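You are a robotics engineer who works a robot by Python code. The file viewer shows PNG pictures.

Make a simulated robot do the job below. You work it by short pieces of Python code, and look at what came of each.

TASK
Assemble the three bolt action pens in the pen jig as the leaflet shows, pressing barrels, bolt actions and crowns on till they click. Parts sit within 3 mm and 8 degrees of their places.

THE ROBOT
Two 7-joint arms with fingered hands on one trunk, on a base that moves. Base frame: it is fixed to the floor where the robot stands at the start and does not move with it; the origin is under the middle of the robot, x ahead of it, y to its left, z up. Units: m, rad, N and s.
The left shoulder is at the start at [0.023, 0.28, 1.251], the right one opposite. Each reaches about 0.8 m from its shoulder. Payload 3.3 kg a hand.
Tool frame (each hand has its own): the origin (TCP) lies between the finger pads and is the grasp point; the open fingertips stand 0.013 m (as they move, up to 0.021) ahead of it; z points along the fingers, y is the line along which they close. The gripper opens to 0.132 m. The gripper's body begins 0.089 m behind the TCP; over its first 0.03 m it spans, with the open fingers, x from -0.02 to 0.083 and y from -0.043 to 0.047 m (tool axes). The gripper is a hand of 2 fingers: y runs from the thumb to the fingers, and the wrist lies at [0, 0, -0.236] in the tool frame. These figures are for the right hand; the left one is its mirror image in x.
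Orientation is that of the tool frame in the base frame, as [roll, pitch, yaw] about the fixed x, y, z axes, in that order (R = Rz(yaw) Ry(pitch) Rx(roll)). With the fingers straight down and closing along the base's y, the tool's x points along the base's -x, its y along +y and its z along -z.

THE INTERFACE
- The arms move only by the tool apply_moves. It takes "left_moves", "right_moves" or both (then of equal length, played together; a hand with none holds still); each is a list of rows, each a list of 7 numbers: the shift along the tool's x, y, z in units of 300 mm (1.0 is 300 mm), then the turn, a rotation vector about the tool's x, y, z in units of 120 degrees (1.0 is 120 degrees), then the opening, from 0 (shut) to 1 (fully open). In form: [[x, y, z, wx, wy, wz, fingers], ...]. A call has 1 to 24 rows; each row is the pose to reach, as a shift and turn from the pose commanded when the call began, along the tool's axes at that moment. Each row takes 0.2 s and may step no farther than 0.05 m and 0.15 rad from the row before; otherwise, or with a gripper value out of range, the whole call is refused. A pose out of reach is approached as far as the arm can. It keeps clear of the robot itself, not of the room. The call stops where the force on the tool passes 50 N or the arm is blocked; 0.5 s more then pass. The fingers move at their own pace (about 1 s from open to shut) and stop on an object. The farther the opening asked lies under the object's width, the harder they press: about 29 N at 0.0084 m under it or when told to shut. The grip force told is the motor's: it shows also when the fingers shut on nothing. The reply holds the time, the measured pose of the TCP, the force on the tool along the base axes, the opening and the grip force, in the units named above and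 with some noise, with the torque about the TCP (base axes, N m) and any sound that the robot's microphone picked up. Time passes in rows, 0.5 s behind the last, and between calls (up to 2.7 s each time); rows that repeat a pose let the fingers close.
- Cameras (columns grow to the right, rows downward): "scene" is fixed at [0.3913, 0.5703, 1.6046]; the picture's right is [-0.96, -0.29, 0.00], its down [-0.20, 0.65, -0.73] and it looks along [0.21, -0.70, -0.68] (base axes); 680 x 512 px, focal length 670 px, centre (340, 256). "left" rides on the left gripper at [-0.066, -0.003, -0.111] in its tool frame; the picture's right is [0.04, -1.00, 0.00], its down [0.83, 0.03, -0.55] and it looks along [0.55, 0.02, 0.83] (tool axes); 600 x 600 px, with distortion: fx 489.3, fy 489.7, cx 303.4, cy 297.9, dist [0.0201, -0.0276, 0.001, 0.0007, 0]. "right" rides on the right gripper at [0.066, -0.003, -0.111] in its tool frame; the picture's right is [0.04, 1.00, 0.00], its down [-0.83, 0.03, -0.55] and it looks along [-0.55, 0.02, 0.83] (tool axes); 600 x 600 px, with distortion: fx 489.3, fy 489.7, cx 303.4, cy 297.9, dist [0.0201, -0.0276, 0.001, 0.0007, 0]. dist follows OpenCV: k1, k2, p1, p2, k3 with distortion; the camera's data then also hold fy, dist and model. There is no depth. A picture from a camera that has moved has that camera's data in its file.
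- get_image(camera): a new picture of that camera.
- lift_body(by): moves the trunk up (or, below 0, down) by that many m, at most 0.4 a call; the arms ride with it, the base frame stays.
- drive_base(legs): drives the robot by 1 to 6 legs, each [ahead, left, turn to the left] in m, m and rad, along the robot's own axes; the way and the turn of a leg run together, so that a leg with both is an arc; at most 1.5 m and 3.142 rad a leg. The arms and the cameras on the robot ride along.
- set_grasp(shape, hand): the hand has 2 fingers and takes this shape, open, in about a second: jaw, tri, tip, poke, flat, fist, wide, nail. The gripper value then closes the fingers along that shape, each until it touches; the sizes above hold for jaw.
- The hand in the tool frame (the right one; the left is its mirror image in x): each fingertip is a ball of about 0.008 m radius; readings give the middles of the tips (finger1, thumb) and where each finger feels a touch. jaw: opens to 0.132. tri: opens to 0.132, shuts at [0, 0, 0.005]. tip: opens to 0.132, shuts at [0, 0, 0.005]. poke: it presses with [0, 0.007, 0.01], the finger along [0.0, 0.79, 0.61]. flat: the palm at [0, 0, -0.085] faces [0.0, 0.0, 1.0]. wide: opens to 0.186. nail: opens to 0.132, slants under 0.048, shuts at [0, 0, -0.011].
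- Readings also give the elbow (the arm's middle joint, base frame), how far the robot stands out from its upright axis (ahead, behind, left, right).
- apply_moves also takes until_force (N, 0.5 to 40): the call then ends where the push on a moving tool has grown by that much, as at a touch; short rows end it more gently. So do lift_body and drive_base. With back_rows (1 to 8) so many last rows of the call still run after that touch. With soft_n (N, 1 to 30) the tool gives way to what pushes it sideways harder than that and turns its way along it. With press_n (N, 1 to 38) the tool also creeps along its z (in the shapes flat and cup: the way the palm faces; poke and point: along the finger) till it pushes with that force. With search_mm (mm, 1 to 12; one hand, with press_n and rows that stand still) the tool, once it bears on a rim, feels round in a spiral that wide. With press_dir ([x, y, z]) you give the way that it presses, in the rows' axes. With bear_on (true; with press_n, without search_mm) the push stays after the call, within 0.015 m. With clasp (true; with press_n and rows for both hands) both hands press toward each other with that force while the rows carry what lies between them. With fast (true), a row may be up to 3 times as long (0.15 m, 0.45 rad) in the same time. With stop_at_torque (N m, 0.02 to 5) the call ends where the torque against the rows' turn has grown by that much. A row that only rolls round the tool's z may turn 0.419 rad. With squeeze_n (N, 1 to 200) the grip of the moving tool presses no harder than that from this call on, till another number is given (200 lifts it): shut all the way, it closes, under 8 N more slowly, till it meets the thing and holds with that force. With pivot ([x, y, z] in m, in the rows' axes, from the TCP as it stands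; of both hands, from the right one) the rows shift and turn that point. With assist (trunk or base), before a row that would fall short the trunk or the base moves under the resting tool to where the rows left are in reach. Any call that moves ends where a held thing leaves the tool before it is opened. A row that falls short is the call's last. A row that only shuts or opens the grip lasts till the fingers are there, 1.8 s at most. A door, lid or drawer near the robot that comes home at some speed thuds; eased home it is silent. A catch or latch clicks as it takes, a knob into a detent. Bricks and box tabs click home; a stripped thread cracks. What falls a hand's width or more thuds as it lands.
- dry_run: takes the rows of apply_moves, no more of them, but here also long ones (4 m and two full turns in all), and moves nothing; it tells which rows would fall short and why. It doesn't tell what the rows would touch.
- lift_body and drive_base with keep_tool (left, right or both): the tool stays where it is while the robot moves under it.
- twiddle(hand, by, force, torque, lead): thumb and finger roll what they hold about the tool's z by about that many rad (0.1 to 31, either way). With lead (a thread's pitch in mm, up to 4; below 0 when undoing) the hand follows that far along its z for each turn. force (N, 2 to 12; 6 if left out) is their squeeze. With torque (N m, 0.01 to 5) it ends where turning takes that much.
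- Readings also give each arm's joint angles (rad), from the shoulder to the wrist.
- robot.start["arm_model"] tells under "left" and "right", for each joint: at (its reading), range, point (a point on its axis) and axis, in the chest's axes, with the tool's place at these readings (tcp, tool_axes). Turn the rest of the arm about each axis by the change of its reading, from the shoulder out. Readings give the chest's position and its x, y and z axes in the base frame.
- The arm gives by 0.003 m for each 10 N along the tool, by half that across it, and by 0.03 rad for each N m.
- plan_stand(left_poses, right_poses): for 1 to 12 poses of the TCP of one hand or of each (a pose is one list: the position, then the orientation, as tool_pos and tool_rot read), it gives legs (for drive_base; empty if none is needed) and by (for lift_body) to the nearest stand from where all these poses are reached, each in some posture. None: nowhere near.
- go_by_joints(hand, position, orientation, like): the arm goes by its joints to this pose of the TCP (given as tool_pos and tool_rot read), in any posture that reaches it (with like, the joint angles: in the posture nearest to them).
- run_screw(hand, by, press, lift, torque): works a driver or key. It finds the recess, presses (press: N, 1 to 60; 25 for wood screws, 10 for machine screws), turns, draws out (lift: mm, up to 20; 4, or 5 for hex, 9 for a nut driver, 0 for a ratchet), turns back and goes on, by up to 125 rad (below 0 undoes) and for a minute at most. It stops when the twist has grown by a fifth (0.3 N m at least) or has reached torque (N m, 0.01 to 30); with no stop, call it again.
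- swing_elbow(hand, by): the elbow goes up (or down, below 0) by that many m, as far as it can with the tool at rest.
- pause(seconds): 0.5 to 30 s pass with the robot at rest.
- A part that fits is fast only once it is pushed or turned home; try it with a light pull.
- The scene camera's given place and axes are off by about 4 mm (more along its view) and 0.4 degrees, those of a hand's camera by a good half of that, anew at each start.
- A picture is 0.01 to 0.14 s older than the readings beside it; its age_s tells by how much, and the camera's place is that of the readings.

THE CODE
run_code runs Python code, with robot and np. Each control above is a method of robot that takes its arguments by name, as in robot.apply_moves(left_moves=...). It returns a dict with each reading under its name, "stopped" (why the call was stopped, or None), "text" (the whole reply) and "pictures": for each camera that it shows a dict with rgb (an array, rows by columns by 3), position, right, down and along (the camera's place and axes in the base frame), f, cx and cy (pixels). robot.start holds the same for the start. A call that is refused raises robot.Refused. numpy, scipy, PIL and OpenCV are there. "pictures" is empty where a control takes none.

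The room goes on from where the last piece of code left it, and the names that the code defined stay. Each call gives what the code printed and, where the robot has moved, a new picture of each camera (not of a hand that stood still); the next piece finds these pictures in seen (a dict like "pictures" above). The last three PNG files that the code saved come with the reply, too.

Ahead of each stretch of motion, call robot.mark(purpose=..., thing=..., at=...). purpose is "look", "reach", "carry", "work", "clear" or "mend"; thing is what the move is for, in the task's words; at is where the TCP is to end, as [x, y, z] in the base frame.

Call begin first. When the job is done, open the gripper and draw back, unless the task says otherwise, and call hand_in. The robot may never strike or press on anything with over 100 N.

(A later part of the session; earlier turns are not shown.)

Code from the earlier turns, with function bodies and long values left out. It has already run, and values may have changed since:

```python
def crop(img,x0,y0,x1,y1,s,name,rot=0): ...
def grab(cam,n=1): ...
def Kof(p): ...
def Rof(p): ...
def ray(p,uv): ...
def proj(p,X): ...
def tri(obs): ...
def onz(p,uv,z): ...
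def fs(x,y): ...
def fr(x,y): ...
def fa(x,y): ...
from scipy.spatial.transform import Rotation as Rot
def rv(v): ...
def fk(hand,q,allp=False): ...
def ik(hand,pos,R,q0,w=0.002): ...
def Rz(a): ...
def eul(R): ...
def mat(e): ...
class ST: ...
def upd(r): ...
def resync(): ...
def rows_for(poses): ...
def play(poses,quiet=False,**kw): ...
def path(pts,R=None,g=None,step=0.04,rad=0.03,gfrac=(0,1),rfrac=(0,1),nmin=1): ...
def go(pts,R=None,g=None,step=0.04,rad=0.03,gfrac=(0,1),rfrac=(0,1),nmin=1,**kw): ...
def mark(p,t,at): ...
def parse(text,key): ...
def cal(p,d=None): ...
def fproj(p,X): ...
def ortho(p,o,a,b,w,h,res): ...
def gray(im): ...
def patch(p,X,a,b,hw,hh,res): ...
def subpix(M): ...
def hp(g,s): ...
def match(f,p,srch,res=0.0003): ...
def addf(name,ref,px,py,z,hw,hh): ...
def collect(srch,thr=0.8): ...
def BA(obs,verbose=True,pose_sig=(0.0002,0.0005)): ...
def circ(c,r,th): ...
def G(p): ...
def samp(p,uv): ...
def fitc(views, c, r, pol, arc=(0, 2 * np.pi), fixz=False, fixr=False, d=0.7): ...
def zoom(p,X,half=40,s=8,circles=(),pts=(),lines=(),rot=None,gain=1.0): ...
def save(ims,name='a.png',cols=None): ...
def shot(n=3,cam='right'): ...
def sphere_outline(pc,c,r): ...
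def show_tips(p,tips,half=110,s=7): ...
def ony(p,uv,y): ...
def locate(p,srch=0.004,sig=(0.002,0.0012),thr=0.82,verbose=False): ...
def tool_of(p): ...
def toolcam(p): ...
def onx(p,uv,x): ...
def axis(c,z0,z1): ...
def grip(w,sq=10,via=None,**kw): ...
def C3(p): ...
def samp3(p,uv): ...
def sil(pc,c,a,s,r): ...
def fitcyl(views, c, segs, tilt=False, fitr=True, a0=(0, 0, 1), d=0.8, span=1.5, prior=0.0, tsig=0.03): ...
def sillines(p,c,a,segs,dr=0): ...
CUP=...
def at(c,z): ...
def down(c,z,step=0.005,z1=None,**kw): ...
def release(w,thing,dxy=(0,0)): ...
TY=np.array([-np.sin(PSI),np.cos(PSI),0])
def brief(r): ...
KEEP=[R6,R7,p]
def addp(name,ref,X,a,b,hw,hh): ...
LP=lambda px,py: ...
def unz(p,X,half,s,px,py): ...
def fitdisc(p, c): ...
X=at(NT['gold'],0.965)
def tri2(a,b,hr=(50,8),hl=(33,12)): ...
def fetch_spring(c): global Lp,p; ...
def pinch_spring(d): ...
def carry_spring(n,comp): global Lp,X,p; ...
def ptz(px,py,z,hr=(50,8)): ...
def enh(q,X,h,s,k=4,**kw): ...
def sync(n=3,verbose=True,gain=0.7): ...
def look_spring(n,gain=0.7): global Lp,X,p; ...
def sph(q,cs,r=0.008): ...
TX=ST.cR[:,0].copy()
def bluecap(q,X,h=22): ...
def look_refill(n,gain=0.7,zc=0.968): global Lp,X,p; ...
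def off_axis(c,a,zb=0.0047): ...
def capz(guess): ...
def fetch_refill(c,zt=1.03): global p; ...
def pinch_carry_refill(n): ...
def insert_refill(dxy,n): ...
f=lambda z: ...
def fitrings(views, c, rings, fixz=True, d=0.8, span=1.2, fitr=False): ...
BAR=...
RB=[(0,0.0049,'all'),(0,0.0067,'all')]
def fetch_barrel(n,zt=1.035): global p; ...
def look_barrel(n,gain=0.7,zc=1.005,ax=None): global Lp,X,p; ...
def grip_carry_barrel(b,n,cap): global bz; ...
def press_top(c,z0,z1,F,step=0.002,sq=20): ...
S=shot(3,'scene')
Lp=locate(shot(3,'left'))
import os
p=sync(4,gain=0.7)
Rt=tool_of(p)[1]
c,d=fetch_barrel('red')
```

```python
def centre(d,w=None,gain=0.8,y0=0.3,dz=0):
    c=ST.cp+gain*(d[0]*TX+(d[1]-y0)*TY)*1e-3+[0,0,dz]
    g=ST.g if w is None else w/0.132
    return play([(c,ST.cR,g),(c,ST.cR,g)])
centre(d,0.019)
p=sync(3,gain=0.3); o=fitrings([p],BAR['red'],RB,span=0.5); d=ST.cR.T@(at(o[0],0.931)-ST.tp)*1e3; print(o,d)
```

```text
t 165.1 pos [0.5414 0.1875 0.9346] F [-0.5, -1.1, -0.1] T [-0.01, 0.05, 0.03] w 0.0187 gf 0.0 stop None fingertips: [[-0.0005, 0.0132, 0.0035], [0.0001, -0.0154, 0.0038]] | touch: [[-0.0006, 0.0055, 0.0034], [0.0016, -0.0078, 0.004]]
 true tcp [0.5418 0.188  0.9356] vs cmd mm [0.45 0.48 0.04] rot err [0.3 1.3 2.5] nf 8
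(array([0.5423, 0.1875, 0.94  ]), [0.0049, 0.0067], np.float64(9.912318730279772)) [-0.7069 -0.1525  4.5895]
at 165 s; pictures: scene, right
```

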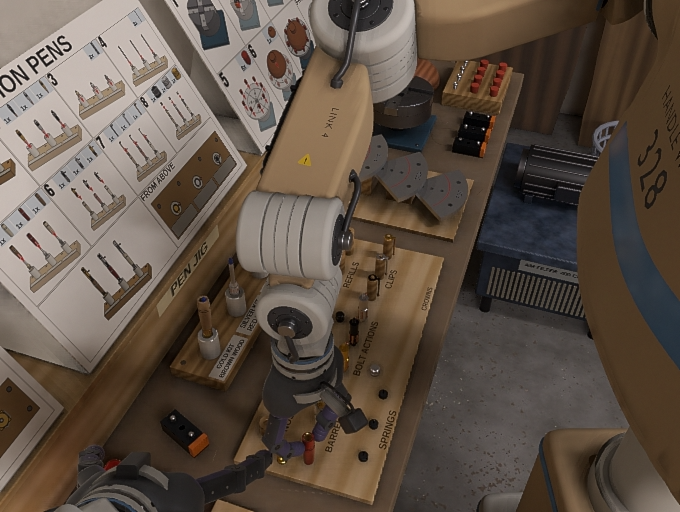

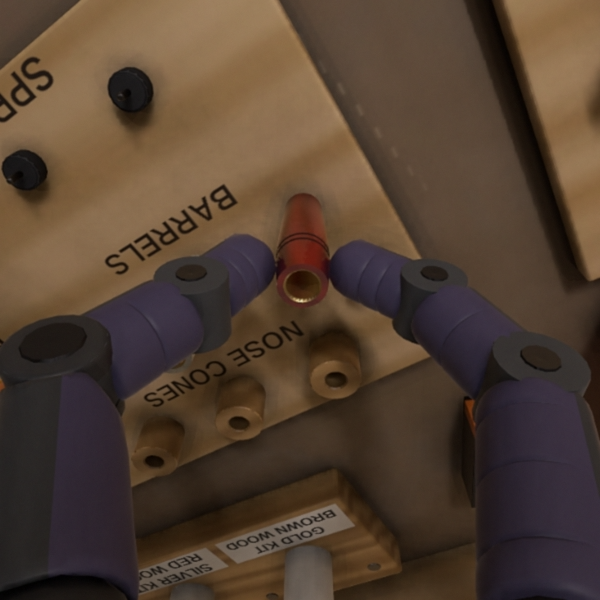

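```python
def grip_carry_barrel(b,n,cap):
    global bz
    r=play([(ST.cp,ST.cR,0.0)],squeeze_n=6)
    t=r.get('right_touch',[])
    if len(t)==2 and abs(np.mean([q[0] for q in t]))<0.0015:
        q=sync(3,gain=0); o=fitrings([q],BAR[b],RB,span=0.5); print('in tool',ST.cR.T@(o[0]-ST.tp)*1e3)
        bz=ST.tp[2]-0.8905; off=o[0]-ST.tp
        c=cap-off
        mark('carry',b+' barrel',at(c,0.949+bz))
        go([at(ST.cp,1.066),at(c,1.066),at(c,1.0004+bz+0.005)],rad=0.035,step=0.035,nmin=13)
        look_barrel(n)
    else: print('not carried')
grip_carry_barrel('red','silver',np.array([0.7105,0.0011,1.0004]))
```

```text
t 165.9 pos [0.5413 0.1875 0.9346] F [0.5, -0.2, 0.4] T [-0.02, -0.02, -0.02] w 0.0109 gf 6.8 stop None mean force: [-0.07, -0.01, 0.63] | fingertips: [[-0.0001, 0.0129, 0.0048], [0.0005, -0.0134, 0.0048]] | touch: [[-0.0004, 0.0069, 0.0049], [-0.0001, -0.0076, 0.0047]]
 true tcp [0.5417 0.188  0.9356] vs cmd mm [0.25 0.33 0.07] rot err [0.3 1.  2.7] nf 8
in tool [-1.0701  0.7724 -4.365 ]
t 169.9 pos [ 0.7086 -0.0024  1.0501] F [-0.7, 1.1, -0.7] T [0.03, -0.02, 0.0] w 0.0104 gf 5.7 stop None fingertips: [[-0.0001, 0.0129, 0.0048], [0.0, -0.0135, 0.0042]] | touch: [[-0.0001, 0.007, 0.0052], [0.0003, -0.0067, 0.0043]]
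 true tcp [ 0.7095 -0.0011  1.0509] vs cmd mm [ 0.37 -2.22  0.34] rot err [-2.6 -3.5  2.1] nf 11
at 170 s; pictures: scene, right, a.png
```

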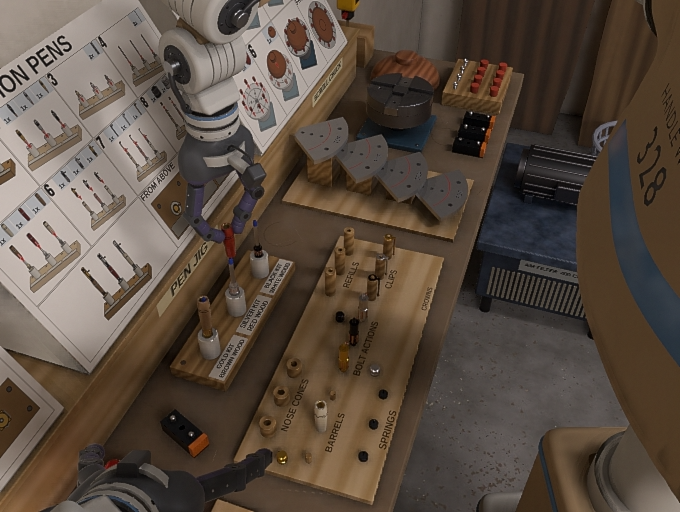

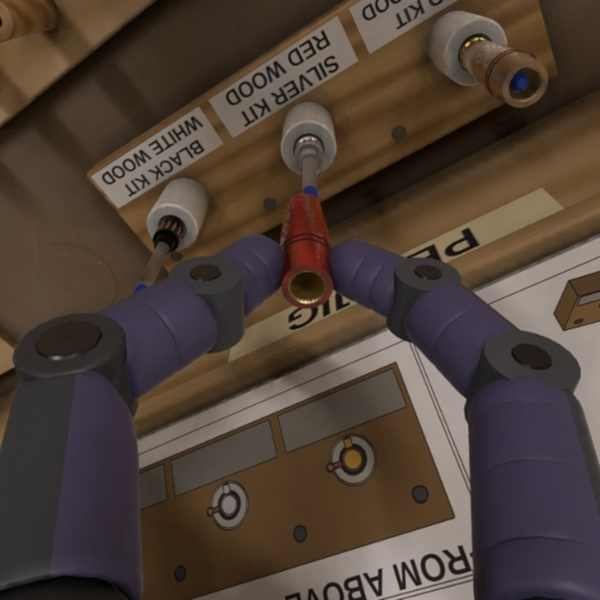

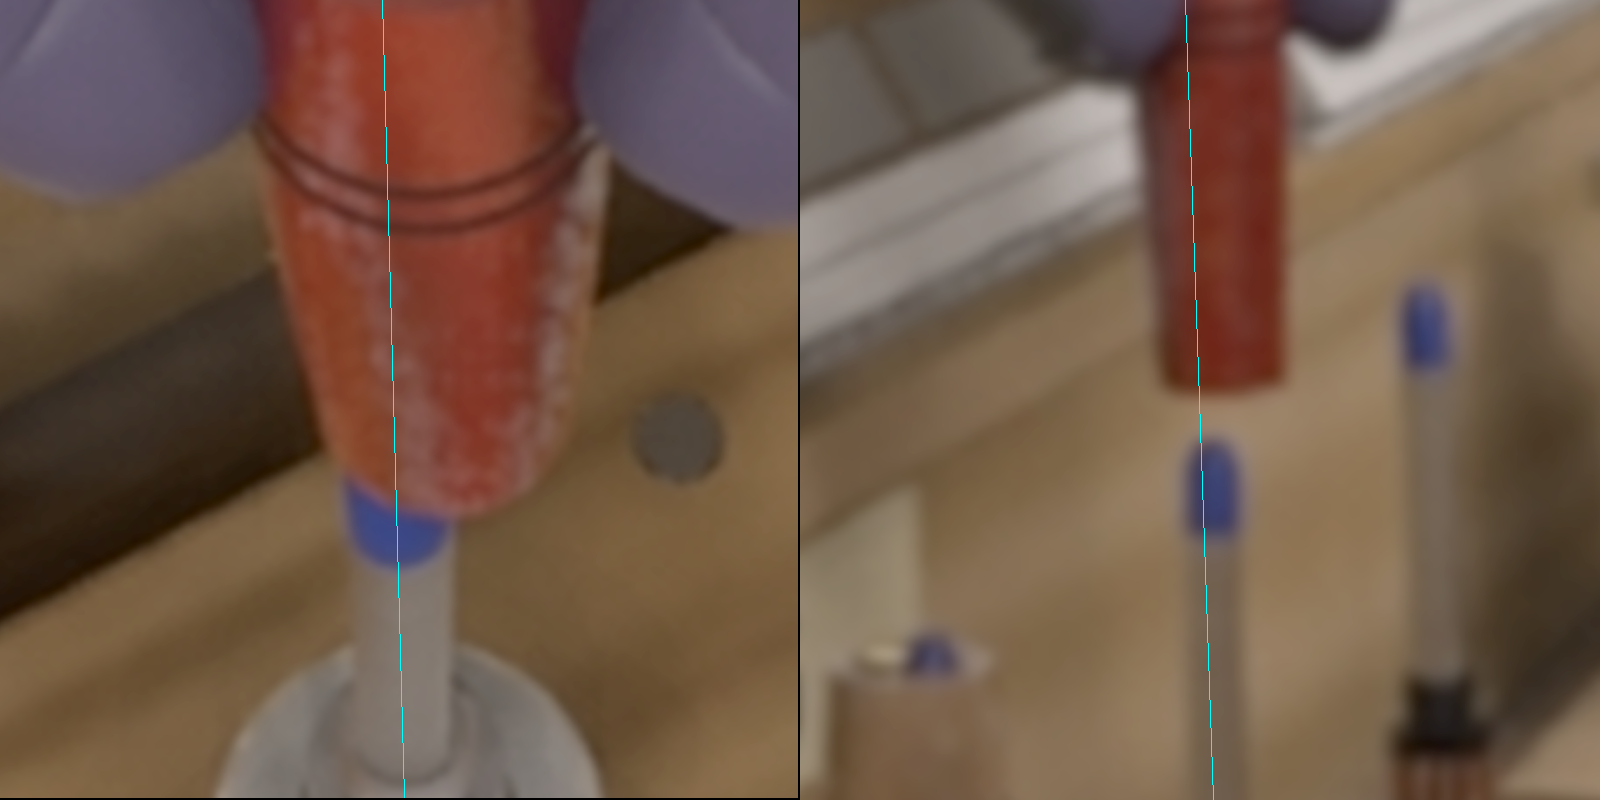

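```python
def vxy(rp,lp,hs=((57,7),(40,10)),off=800):
    A=[];b=[]
    for q,(px,py),(h,s),o in ((p,rp,hs[0],0),(Lp,lp,hs[1],off)):
        pc=cal(q); u=unz(q,X,h,s,px-o,py); dr=ray(pc,u); dr=dr[1] if isinstance(dr,tuple) else dr
        n=np.array([-dr[1],dr[0]]); n/=np.linalg.norm(n); A.append(n); b.append(n@pc['position'][:2])
    return np.linalg.solve(np.array(A),np.array(b))
bb=vxy((449,440),(1222,380)); cp_=vxy((398,520),(1212,470)); bt=vxy((428,140),(1211,110))
print(bb,cp_,bt,ST.tp)
```

```text
[ 0.7104 -0.0019] [0.7108 0.001 ] [ 0.7102 -0.0007] [ 0.7095 -0.0011  1.0509]
at 170 s; pictures: none, as the robot has not moved
```

```python
offb=bb-ST.tp[:2]
h1=cp_-offb; h2=np.array([0.7117,0.0005])-offb
mark('carry','red barrel',at(h2,0.960+bz))
poses=[(at(h1,1.0045+bz),ST.cR,0),(at(h1,1.003+bz),ST.cR,0)]
for k,z in enumerate(np.linspace(0.999,0.9605,9)):
    t=k/8; poses.append((at(h1+(h2-h1)*t,z+bz),ST.cR,0))
r=play(poses,until_force=3)
look_barrel('silver',gain=0.45,zc=0.962)
```

```text
t 172.6 pos [0.7096 0.0014 1.0064] F [0.6, 1.0, 0.2] T [-0.01, 0.0, -0.01] w 0.0104 gf 6.0 stop None fingertips: [[-0.0001, 0.0129, 0.0048], [0.0, -0.0135, 0.0042]] | touch: [[0.0, 0.0071, 0.0049], [-0.0008, -0.0065, 0.0042]]
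 true tcp [0.7105 0.0014 1.0067] vs cmd mm [-0.38  0.19  1.11] rot err [-3.2 -3.6  2.6] nf 8
at 173 s; pictures: scene, right, a.png
```

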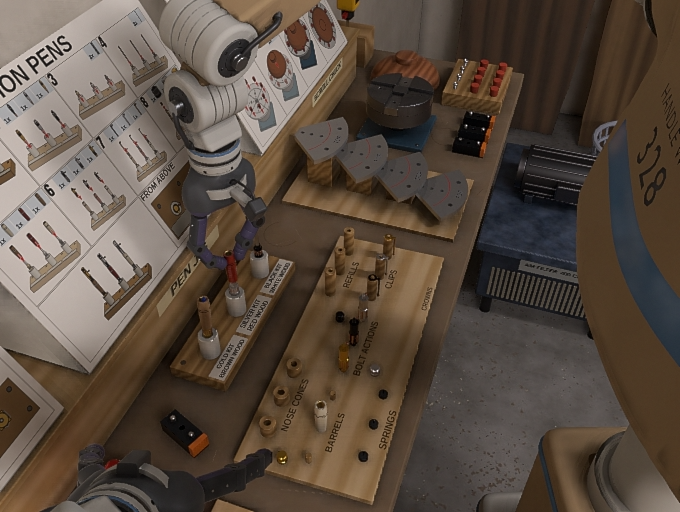

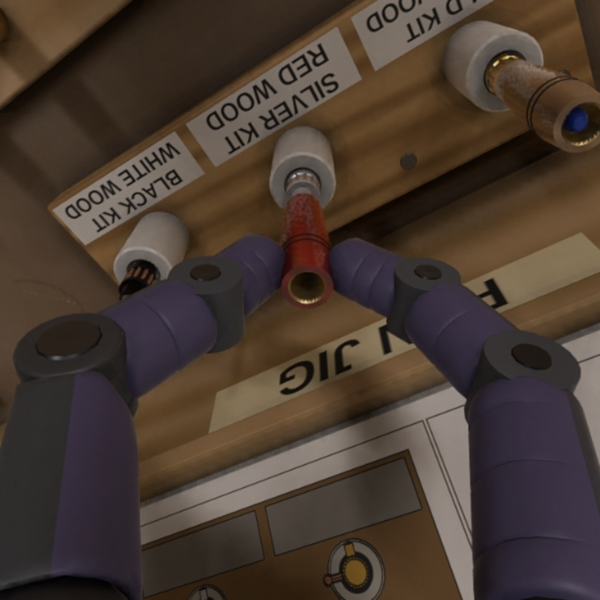

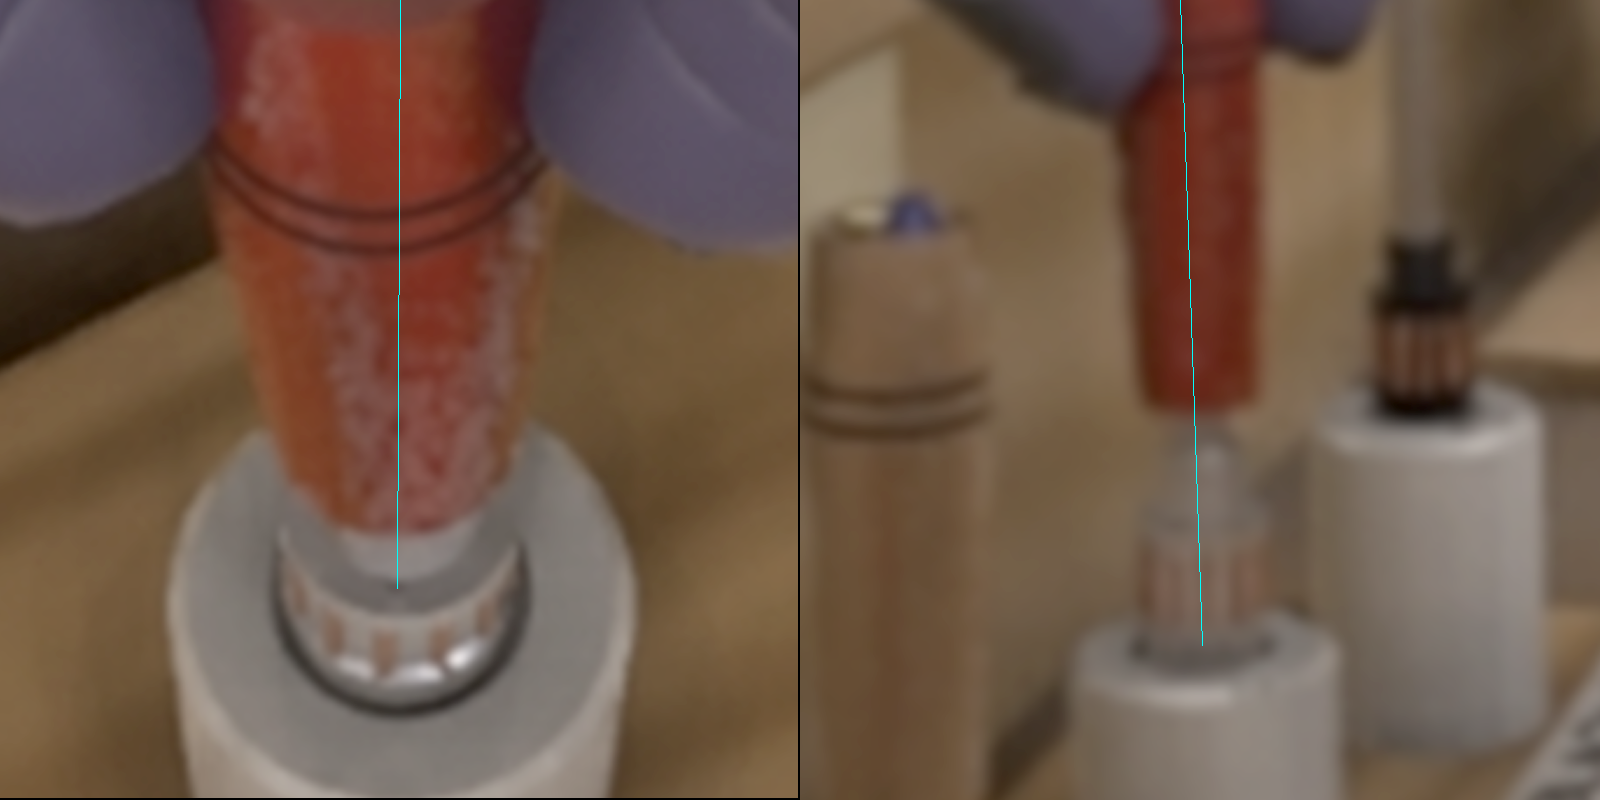

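```python
h=ST.cp[:2]+np.array([0.0003,-0.0006])
mark('carry','red barrel',at(h,0.954+bz))
r=down(h,0.952+bz,step=0.0015,until_force=4)
look_barrel('silver',gain=0.7,zc=0.962)
print('bottom z',ST.tp[2]-bz)
```

```text
t 174.8 pos [ 0.7086 -0.0007  0.9998] F [0.6, 0.2, 0.6] T [-0.01, -0.01, 0.0] w 0.0108 gf 6.1 stop stopped in row 7 (right hand): the force on the tool changed by as much as was asked; the commanded pose now lies on the row's line, as far along as the tool got fingertips: [[-0.0001, 0.0129, 0.0048], [0.0, -0.0135, 0.0042]] | touch: [[-0.0004, 0.0074, 0.0055], [0.0002, -0.0071, 0.0053]]
 true tcp [0.7103 0.0016 0.9998] vs cmd mm [1.68 2.28 0.03] rot err [-1.6 -0.6  1.2] nf 8
bottom z 0.9546963016258095
at 175 s; pictures: scene, right, a.png
```

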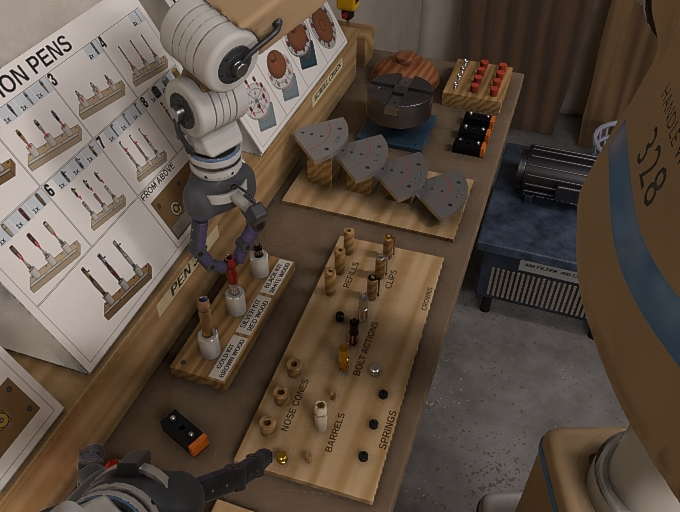

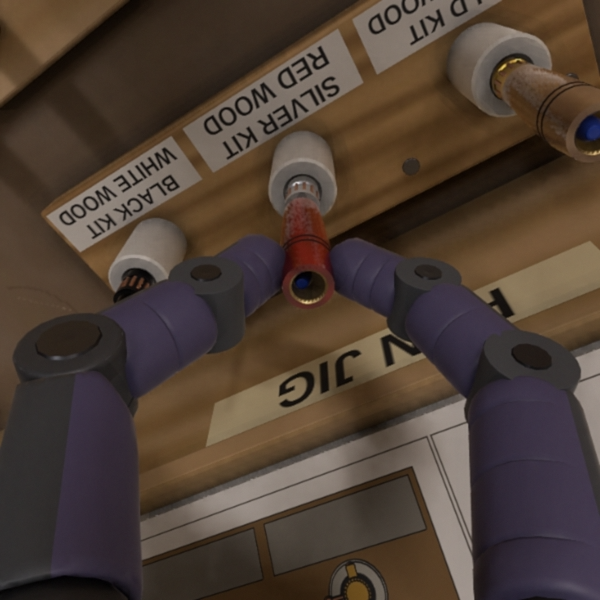

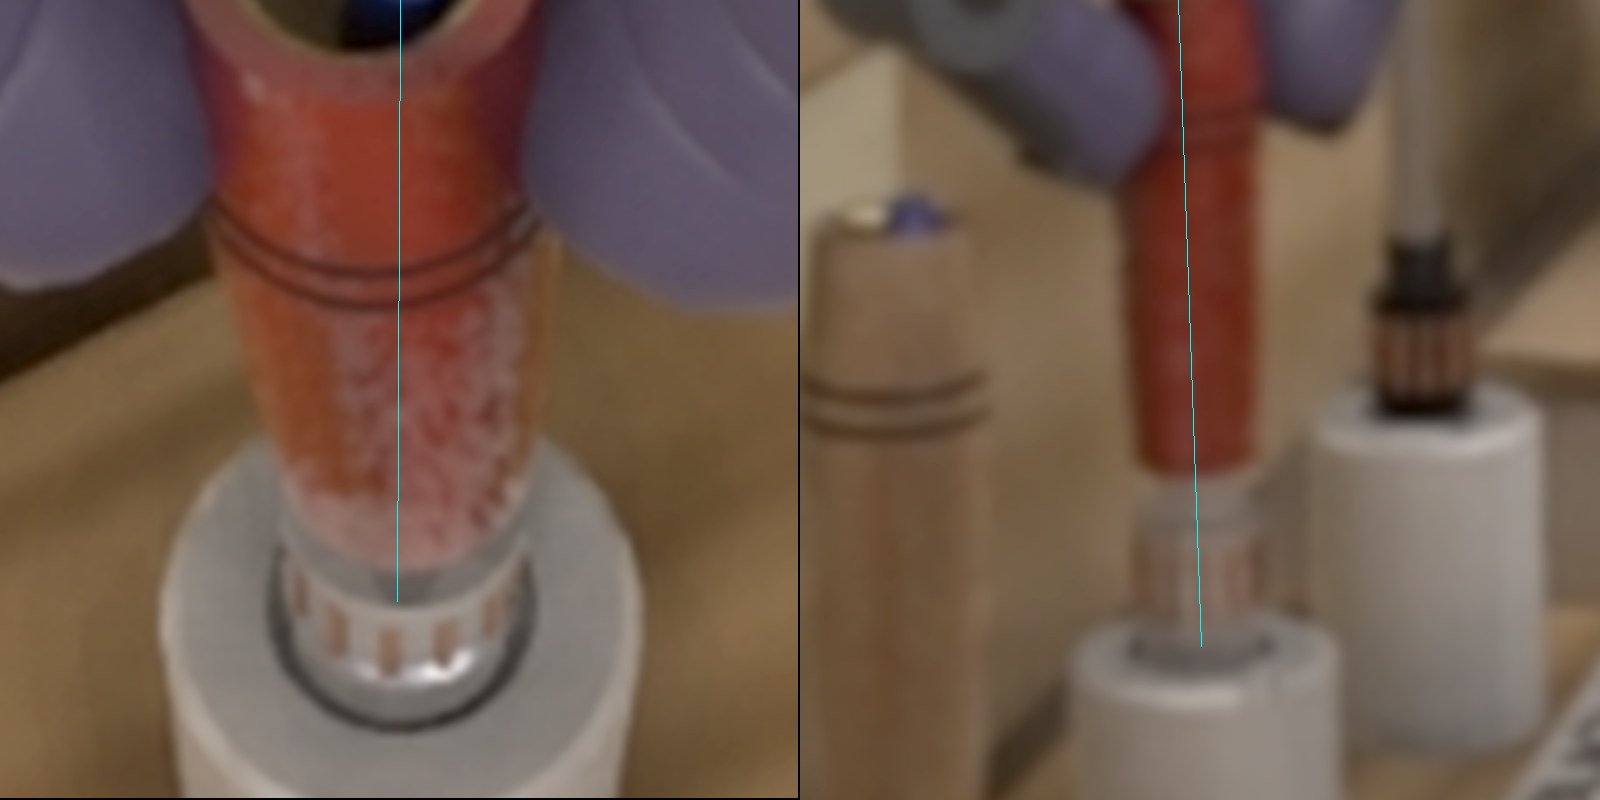

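```python
def play(poses,quiet=False,**kw):
    R0=ST.cR; p0=ST.cp.copy()
    r=robot.apply_moves(right_moves=rows_for(poses),**kw); upd(r)
    ST.cp=np.array(poses[-1][0],float); ST.cR=poses[-1][1]; ST.g=poses[-1][2]
    if not quiet: brief(r)
    if 'press_n' in kw or 'soft_n' in kw: resync()
    elif r['stopped']:
        if 'lies on the row' in r['stopped'] and np.allclose(R0,ST.cR,atol=1e-6):
            import re
            k=int(re.search(r'row (\d+)',r['stopped']).group(1)); a=np.array(poses[min(k,len(poses))-1][0],float)
            ST.cp=at(a,ST.pos[2]+0.0005); ST.g=poses[min(k,len(poses))-1][2]
        else: resync()
    return r
o=fitrings([p],at(ST.tp+offb.tolist().__class__([0,0,0]),ST.tp[2]-bz+0.0495),RB,span=1.0); print(o)
top=o[0]
def over_top(c,thing,z,w=0.024):
    mark('reach',thing,at(c,z)); z0=ST.cp[2]; c0=ST.cp.copy(); g=w/0.132
    return play([(c0,ST.cR,g),(at(c0,z0+0.002),ST.cR,g),(at((c0[:2]+c[:2])/2,(z0+z)/2),ST.cR,g),(at(c,z),ST.cR,g),(at(c,z),ST.cR,0.0)],squeeze_n=20)
h=(top[:2]+CUP['silver'][:2])/2-0.0004*TY[:2]-np.array([0.0005,0])
over_top(h,'red barrel',1.0235)
look_barrel('silver',gain=0.6,zc=1.005)
```

```text
(array([0.7119, 0.0021, 1.0042]), [0.0049, 0.0067], np.float64(10.11027612708354))
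t 178.1 pos [ 0.7107 -0.0001  1.0225] F [0.2, -1.1, -0.4] T [0.01, -0.01, -0.01] w 0.0 gf 20.1 stop None fingertips: [[0.0002, 0.0037, 0.0052], [0.0001, -0.0067, 0.0045]]
 true tcp [0.711  0.0008 1.0223] vs cmd mm [-0.23 -0.11 -1.19] rot err [-1.4 -0.1  0.9] nf 7
at 178 s; pictures: scene, right, a.png
```

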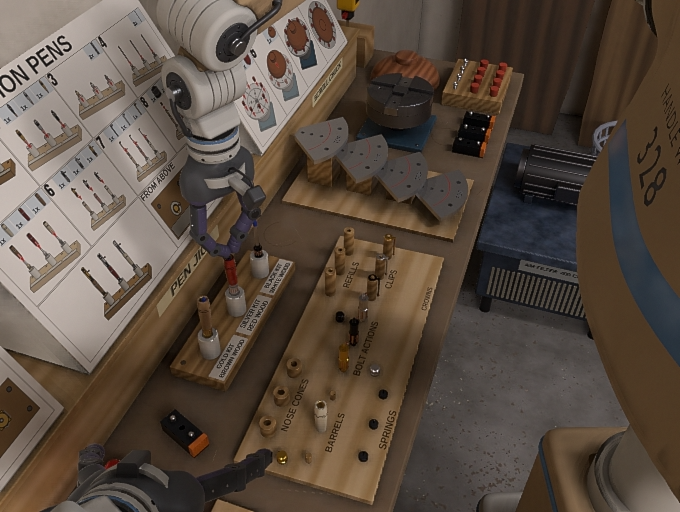

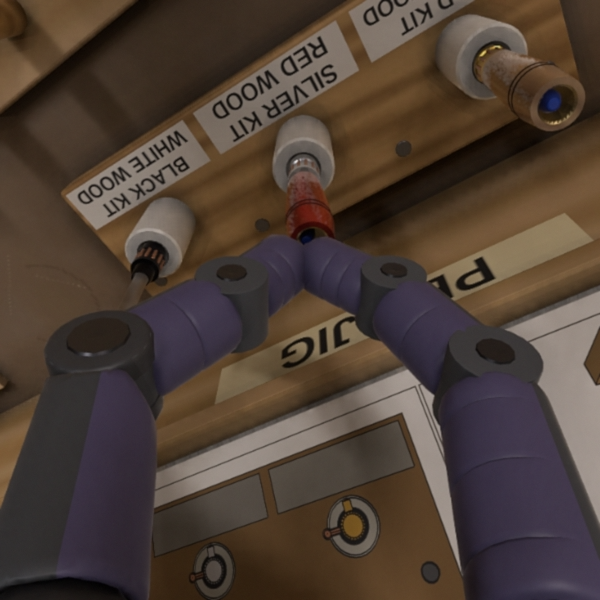

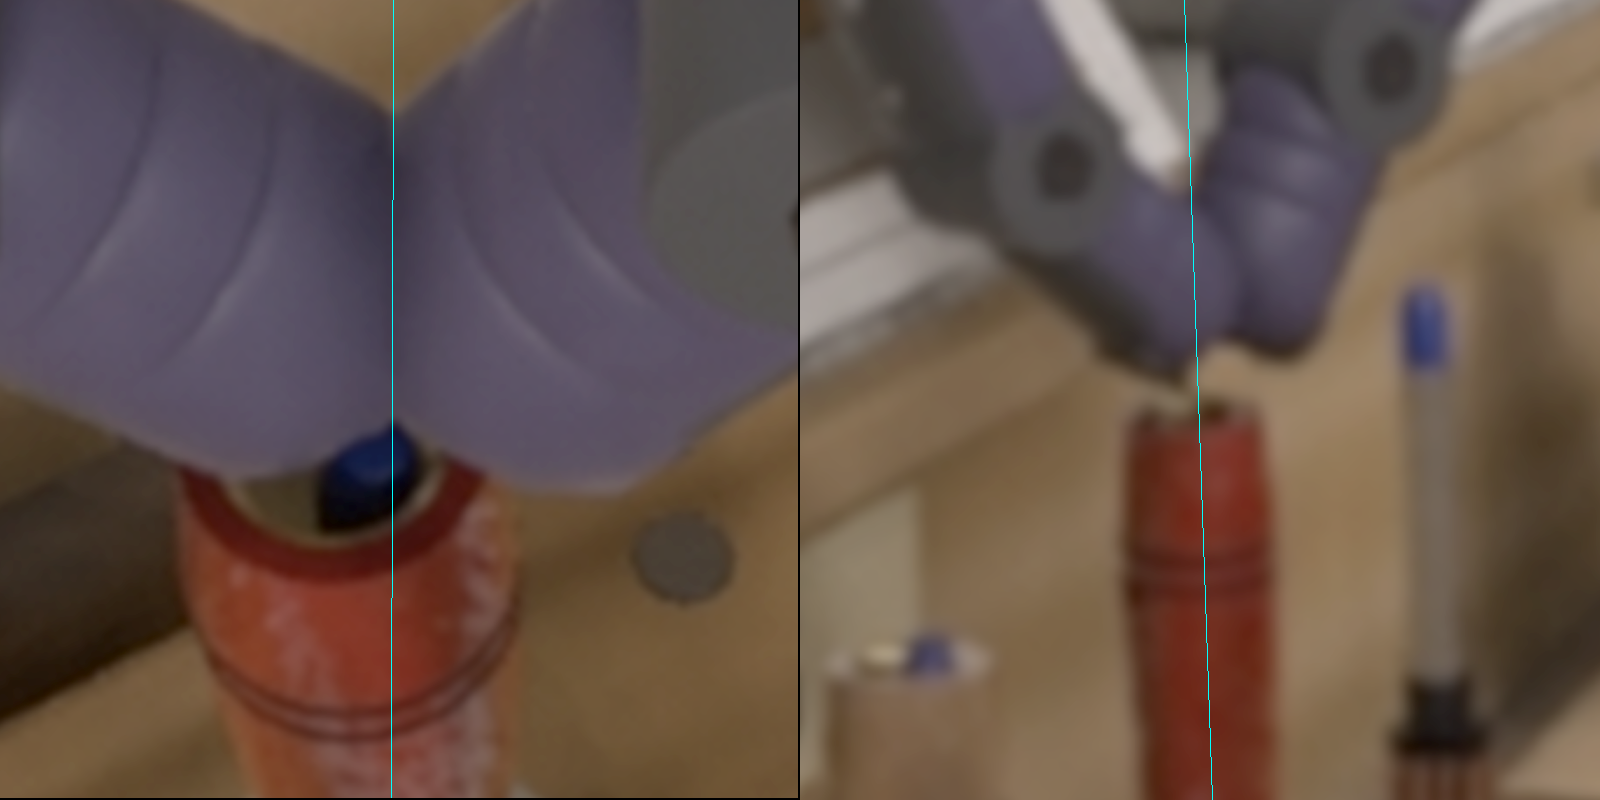

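```python
def press_top(c,z0,z1,F,step=0.002,sq=20,comp=(0,0),zc=None):
    zc=z0 if zc is None else zc
    poses=[(at(c,z0),ST.cR,0.0)]
    n=int(np.ceil((z0-z1)/step))
    for k in range(n):
        z=z0+(z1-z0)*(k+1)/n; t=np.clip((zc-z)/(zc-z1),0,1)
        poses.append((at(np.array(c[:2])+t*np.array(comp),z),ST.cR,0.0))
    return play(poses,until_force=F,squeeze_n=sq)
h=ST.cp[:2]+0.0013*TY[:2]
mark('work','red barrel',at(h,1.010))
r=press_top(h,1.0195,0.998,28,comp=(-0.0025,0),zc=1.016)
look_barrel('silver',gain=0.0,zc=0.975)
```

```text
t 181.1 pos [0.7112 0.0025 1.0123] F [0.7, 0.4, 4.0] T [0.03, -0.02, 0.01] w 0.0 gf 19.9 stop stopped in row 12 (right hand): the force on the tool changed by as much as was asked; the commanded pose now lies on the row's line, as far along as the tool got fingertips: [[0.0002, 0.0037, 0.0052], [0.0001, -0.0059, 0.0033]] | heard: snap
 true tcp [0.713  0.0033 1.0132] vs cmd mm [3.6  1.47 0.39] rot err [ 6.4  2.6 -0.6] nf 9
at 181 s; pictures: scene, right, a.png
```

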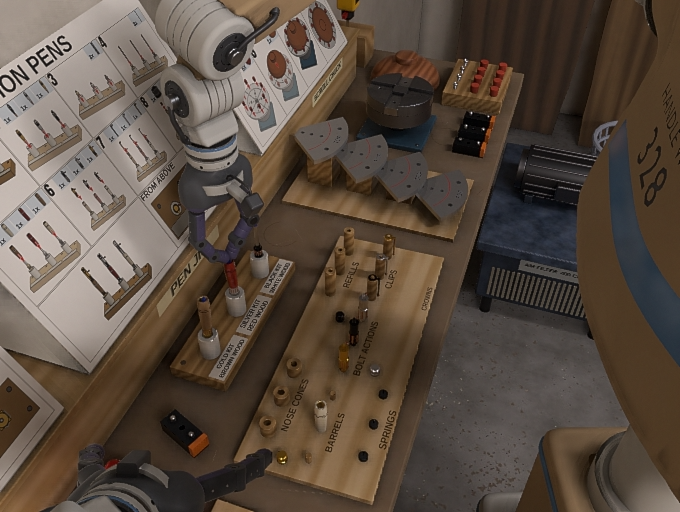

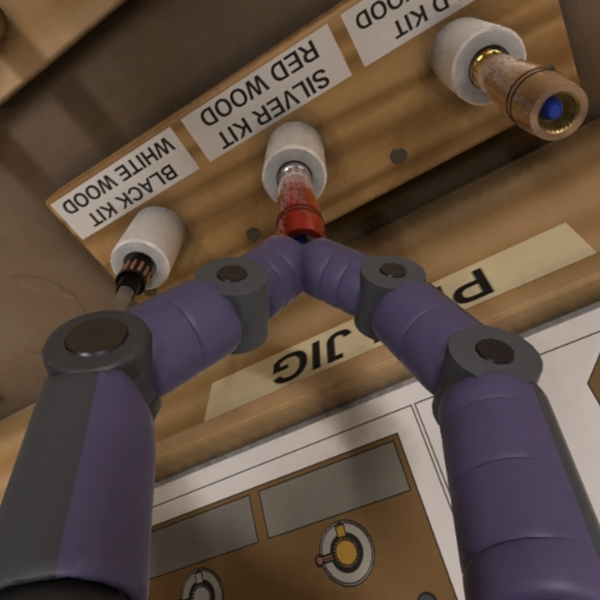

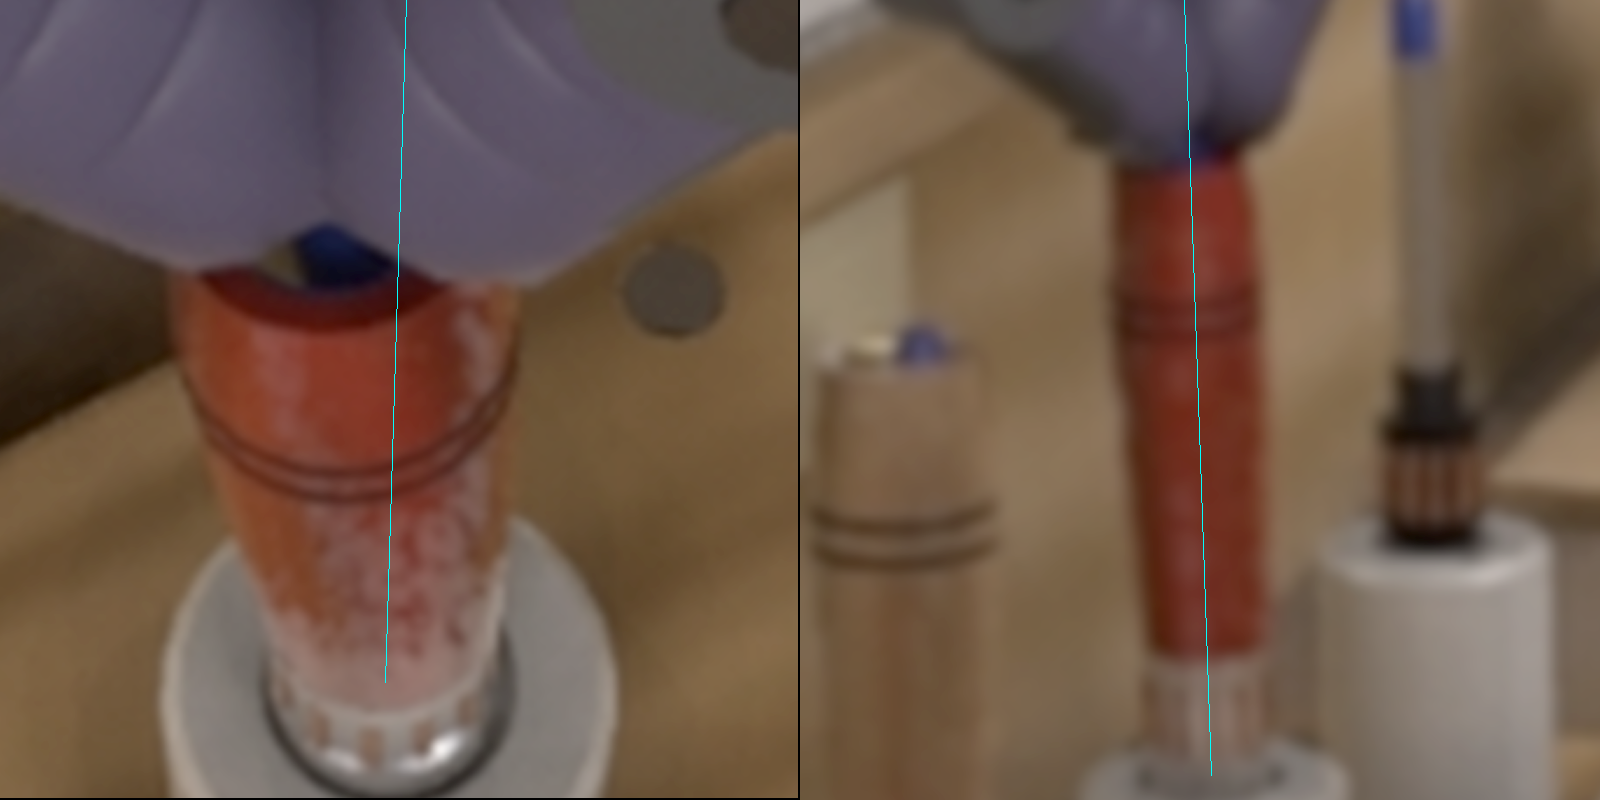

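```python
c,d=fetch_barrel('white')
```

```text
t 184.3 pos [0.5443 0.1409 0.9551] F [0.8, -0.1, -0.4] T [0.0, 0.03, 0.01] w 0.0221 gf 0.0 stop None fingertips: [[0.0001, 0.0201, 0.0056], [0.0005, -0.0196, 0.0053]]
 true tcp [0.5447 0.143  0.9556] vs cmd mm [ 3.33  0.84 -0.39] rot err [ 2.1 -1.6  1. ] nf 11
(array([0.5414, 0.1422, 0.94  ]), [0.0049, 0.0067], np.float64(13.352356175381564))
t 185.4 pos [0.541  0.1397 0.9357] F [-0.3, 0.0, 0.4] T [0.01, -0.04, -0.01] w 0.0221 gf 0.0 stop None fingertips: [[0.0001, 0.0201, 0.0056], [0.0005, -0.0196, 0.0053]]
 true tcp [0.5417 0.1423 0.9359] vs cmd mm [0.5  0.21 0.44] rot err [ 0.7 -0.6  1.1] nf 7
(array([0.5414, 0.1422, 0.94  ]), [0.0049, 0.0067], np.float64(14.251126548300002)) in tool [ 0.2741 -0.2067  4.9421]
at 185 s; pictures: scene, right, b.png
```

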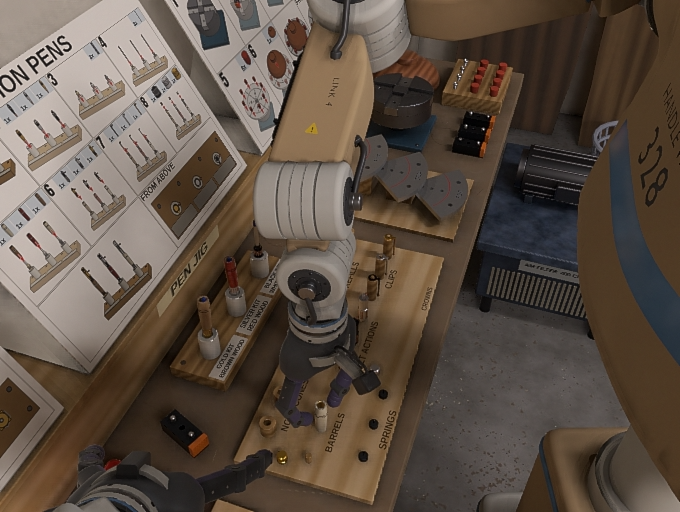

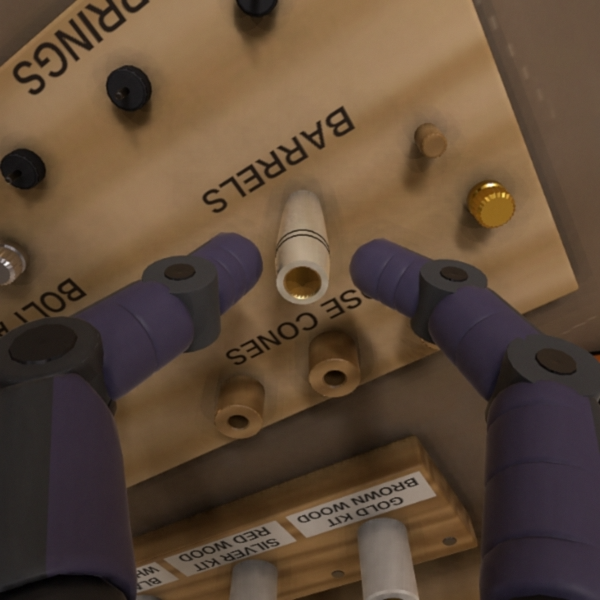

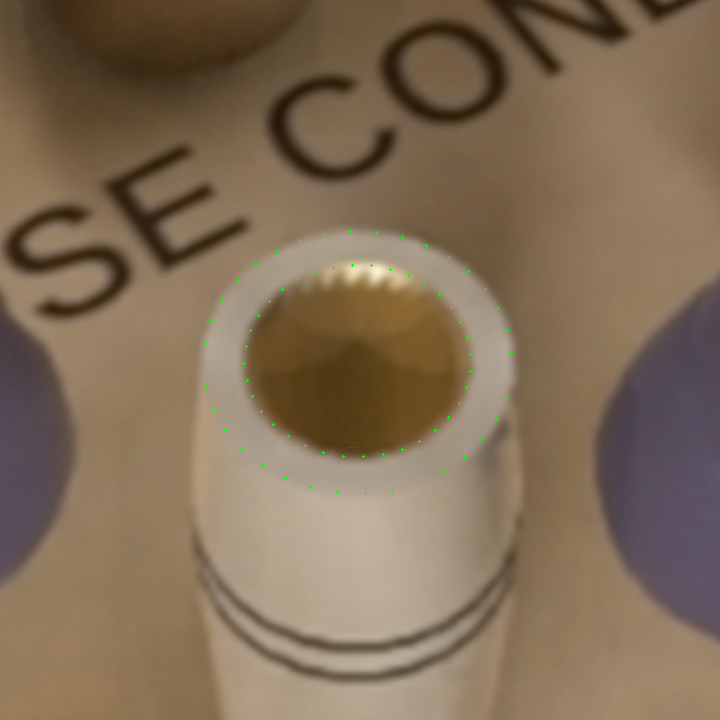

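```python
KEEP.append(p); print(len(KEEP))
grip_carry_barrel('white','black',np.array([0.7091,-0.0801,1.0004]))
```

```text
19
t 186.4 pos [0.5412 0.1398 0.936 ] F [-0.5, -1.7, 0.3] T [0.01, 0.01, -0.02] w 0.0091 gf 6.3 stop None mean force: [-0.11, 0.1, 0.2] | fingertips: [[-0.0004, 0.013, 0.0056], [-0.0003, -0.0131, 0.0052]] | touch: [[-0.0001, 0.0073, 0.0041], [0.0002, -0.007, 0.0045]]
 true tcp [0.542  0.1424 0.9363] vs cmd mm [0.48 0.23 0.56] rot err [ 1.5 -1.1  0.7] nf 8
in tool [ 0.0459  1.0178 -3.745 ]
t 190.6 pos [ 0.7092 -0.0832  1.0493] F [-0.4, -0.4, 0.2] T [-0.01, 0.02, -0.02] w 0.009 gf 6.0 stop None fingertips: [[-0.0004, 0.013, 0.0056], [-0.0003, -0.0131, 0.0052]] | touch: [[0.0, 0.0071, 0.0068], [0.0006, -0.0065, 0.005]]
 true tcp [ 0.71   -0.0817  1.0497] vs cmd mm [ 1.46 -0.71 -1.42] rot err [2.4 6.4 1. ] nf 8
at 191 s; pictures: scene, right, a.png
```

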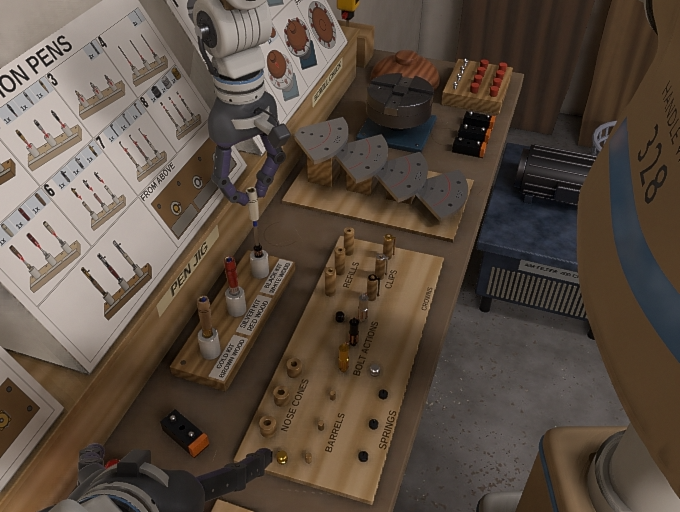

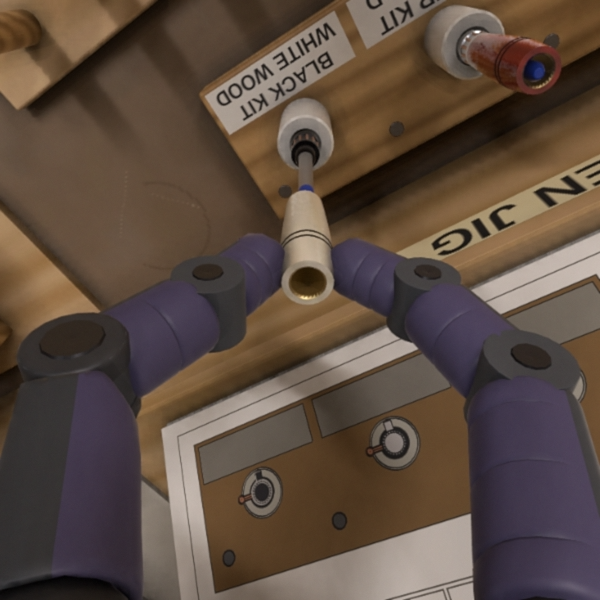

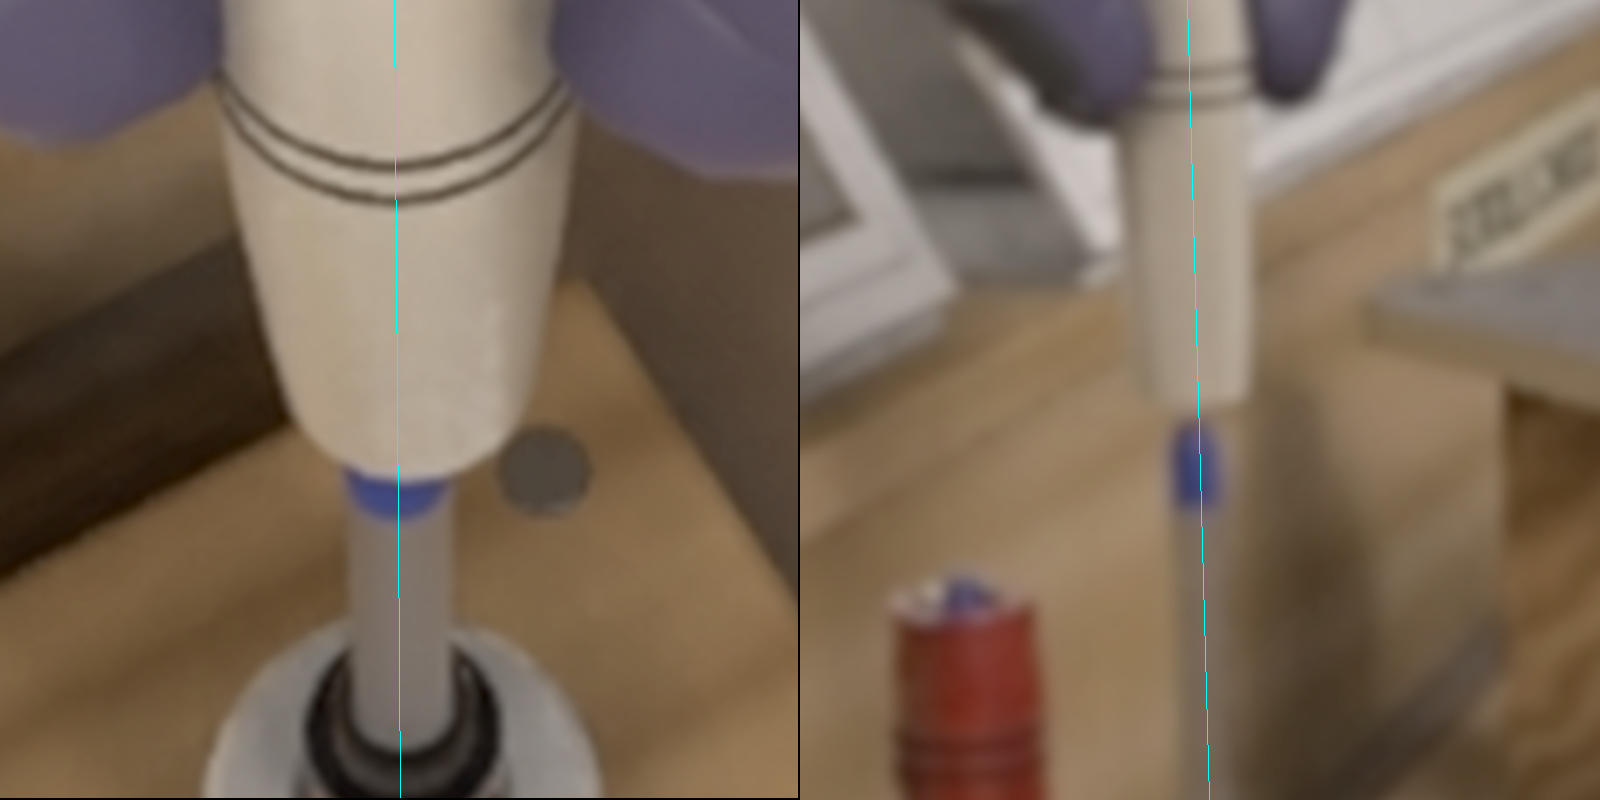

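```python
bb=vxy((407,400),(1196,390)); cp_=vxy((398,490),(1196,460)); print(bb,cp_,ST.tp)
offb=bb-ST.tp[:2]
h1=cp_-offb; h2=CUP['black'][:2]+np.array([0.0001,-0.0001])-offb
mark('carry','white barrel',at(h2,0.960+bz))
poses=[(at(h1,1.002+bz),ST.cR,0)]
for k,z in enumerate(np.linspace(0.999,0.9605,9)):
    t=k/8; poses.append((at(h1+(h2-h1)*t,z+bz),ST.cR,0))
r=play(poses,until_force=3)
look_barrel('black',gain=0.45,zc=0.962)
```

```text
[ 0.7089 -0.0805] [ 0.709  -0.0799] [ 0.71   -0.0817  1.0497]
t 193.1 pos [ 0.7099 -0.0812  1.0039] F [-0.4, 0.9, 0.4] T [-0.01, 0.0, -0.01] w 0.009 gf 5.8 stop None fingertips: [[-0.0004, 0.013, 0.0056], [-0.0003, -0.0131, 0.0052]] | touch: [[0.0001, 0.0072, 0.0058], [0.0012, -0.007, 0.0049]]
 true tcp [ 0.7094 -0.0806  1.0048] vs cmd mm [-0.31  0.36 -1.5 ] rot err [3.1 4.7 2.3] nf 5
at 193 s; pictures: scene, right, a.png
```

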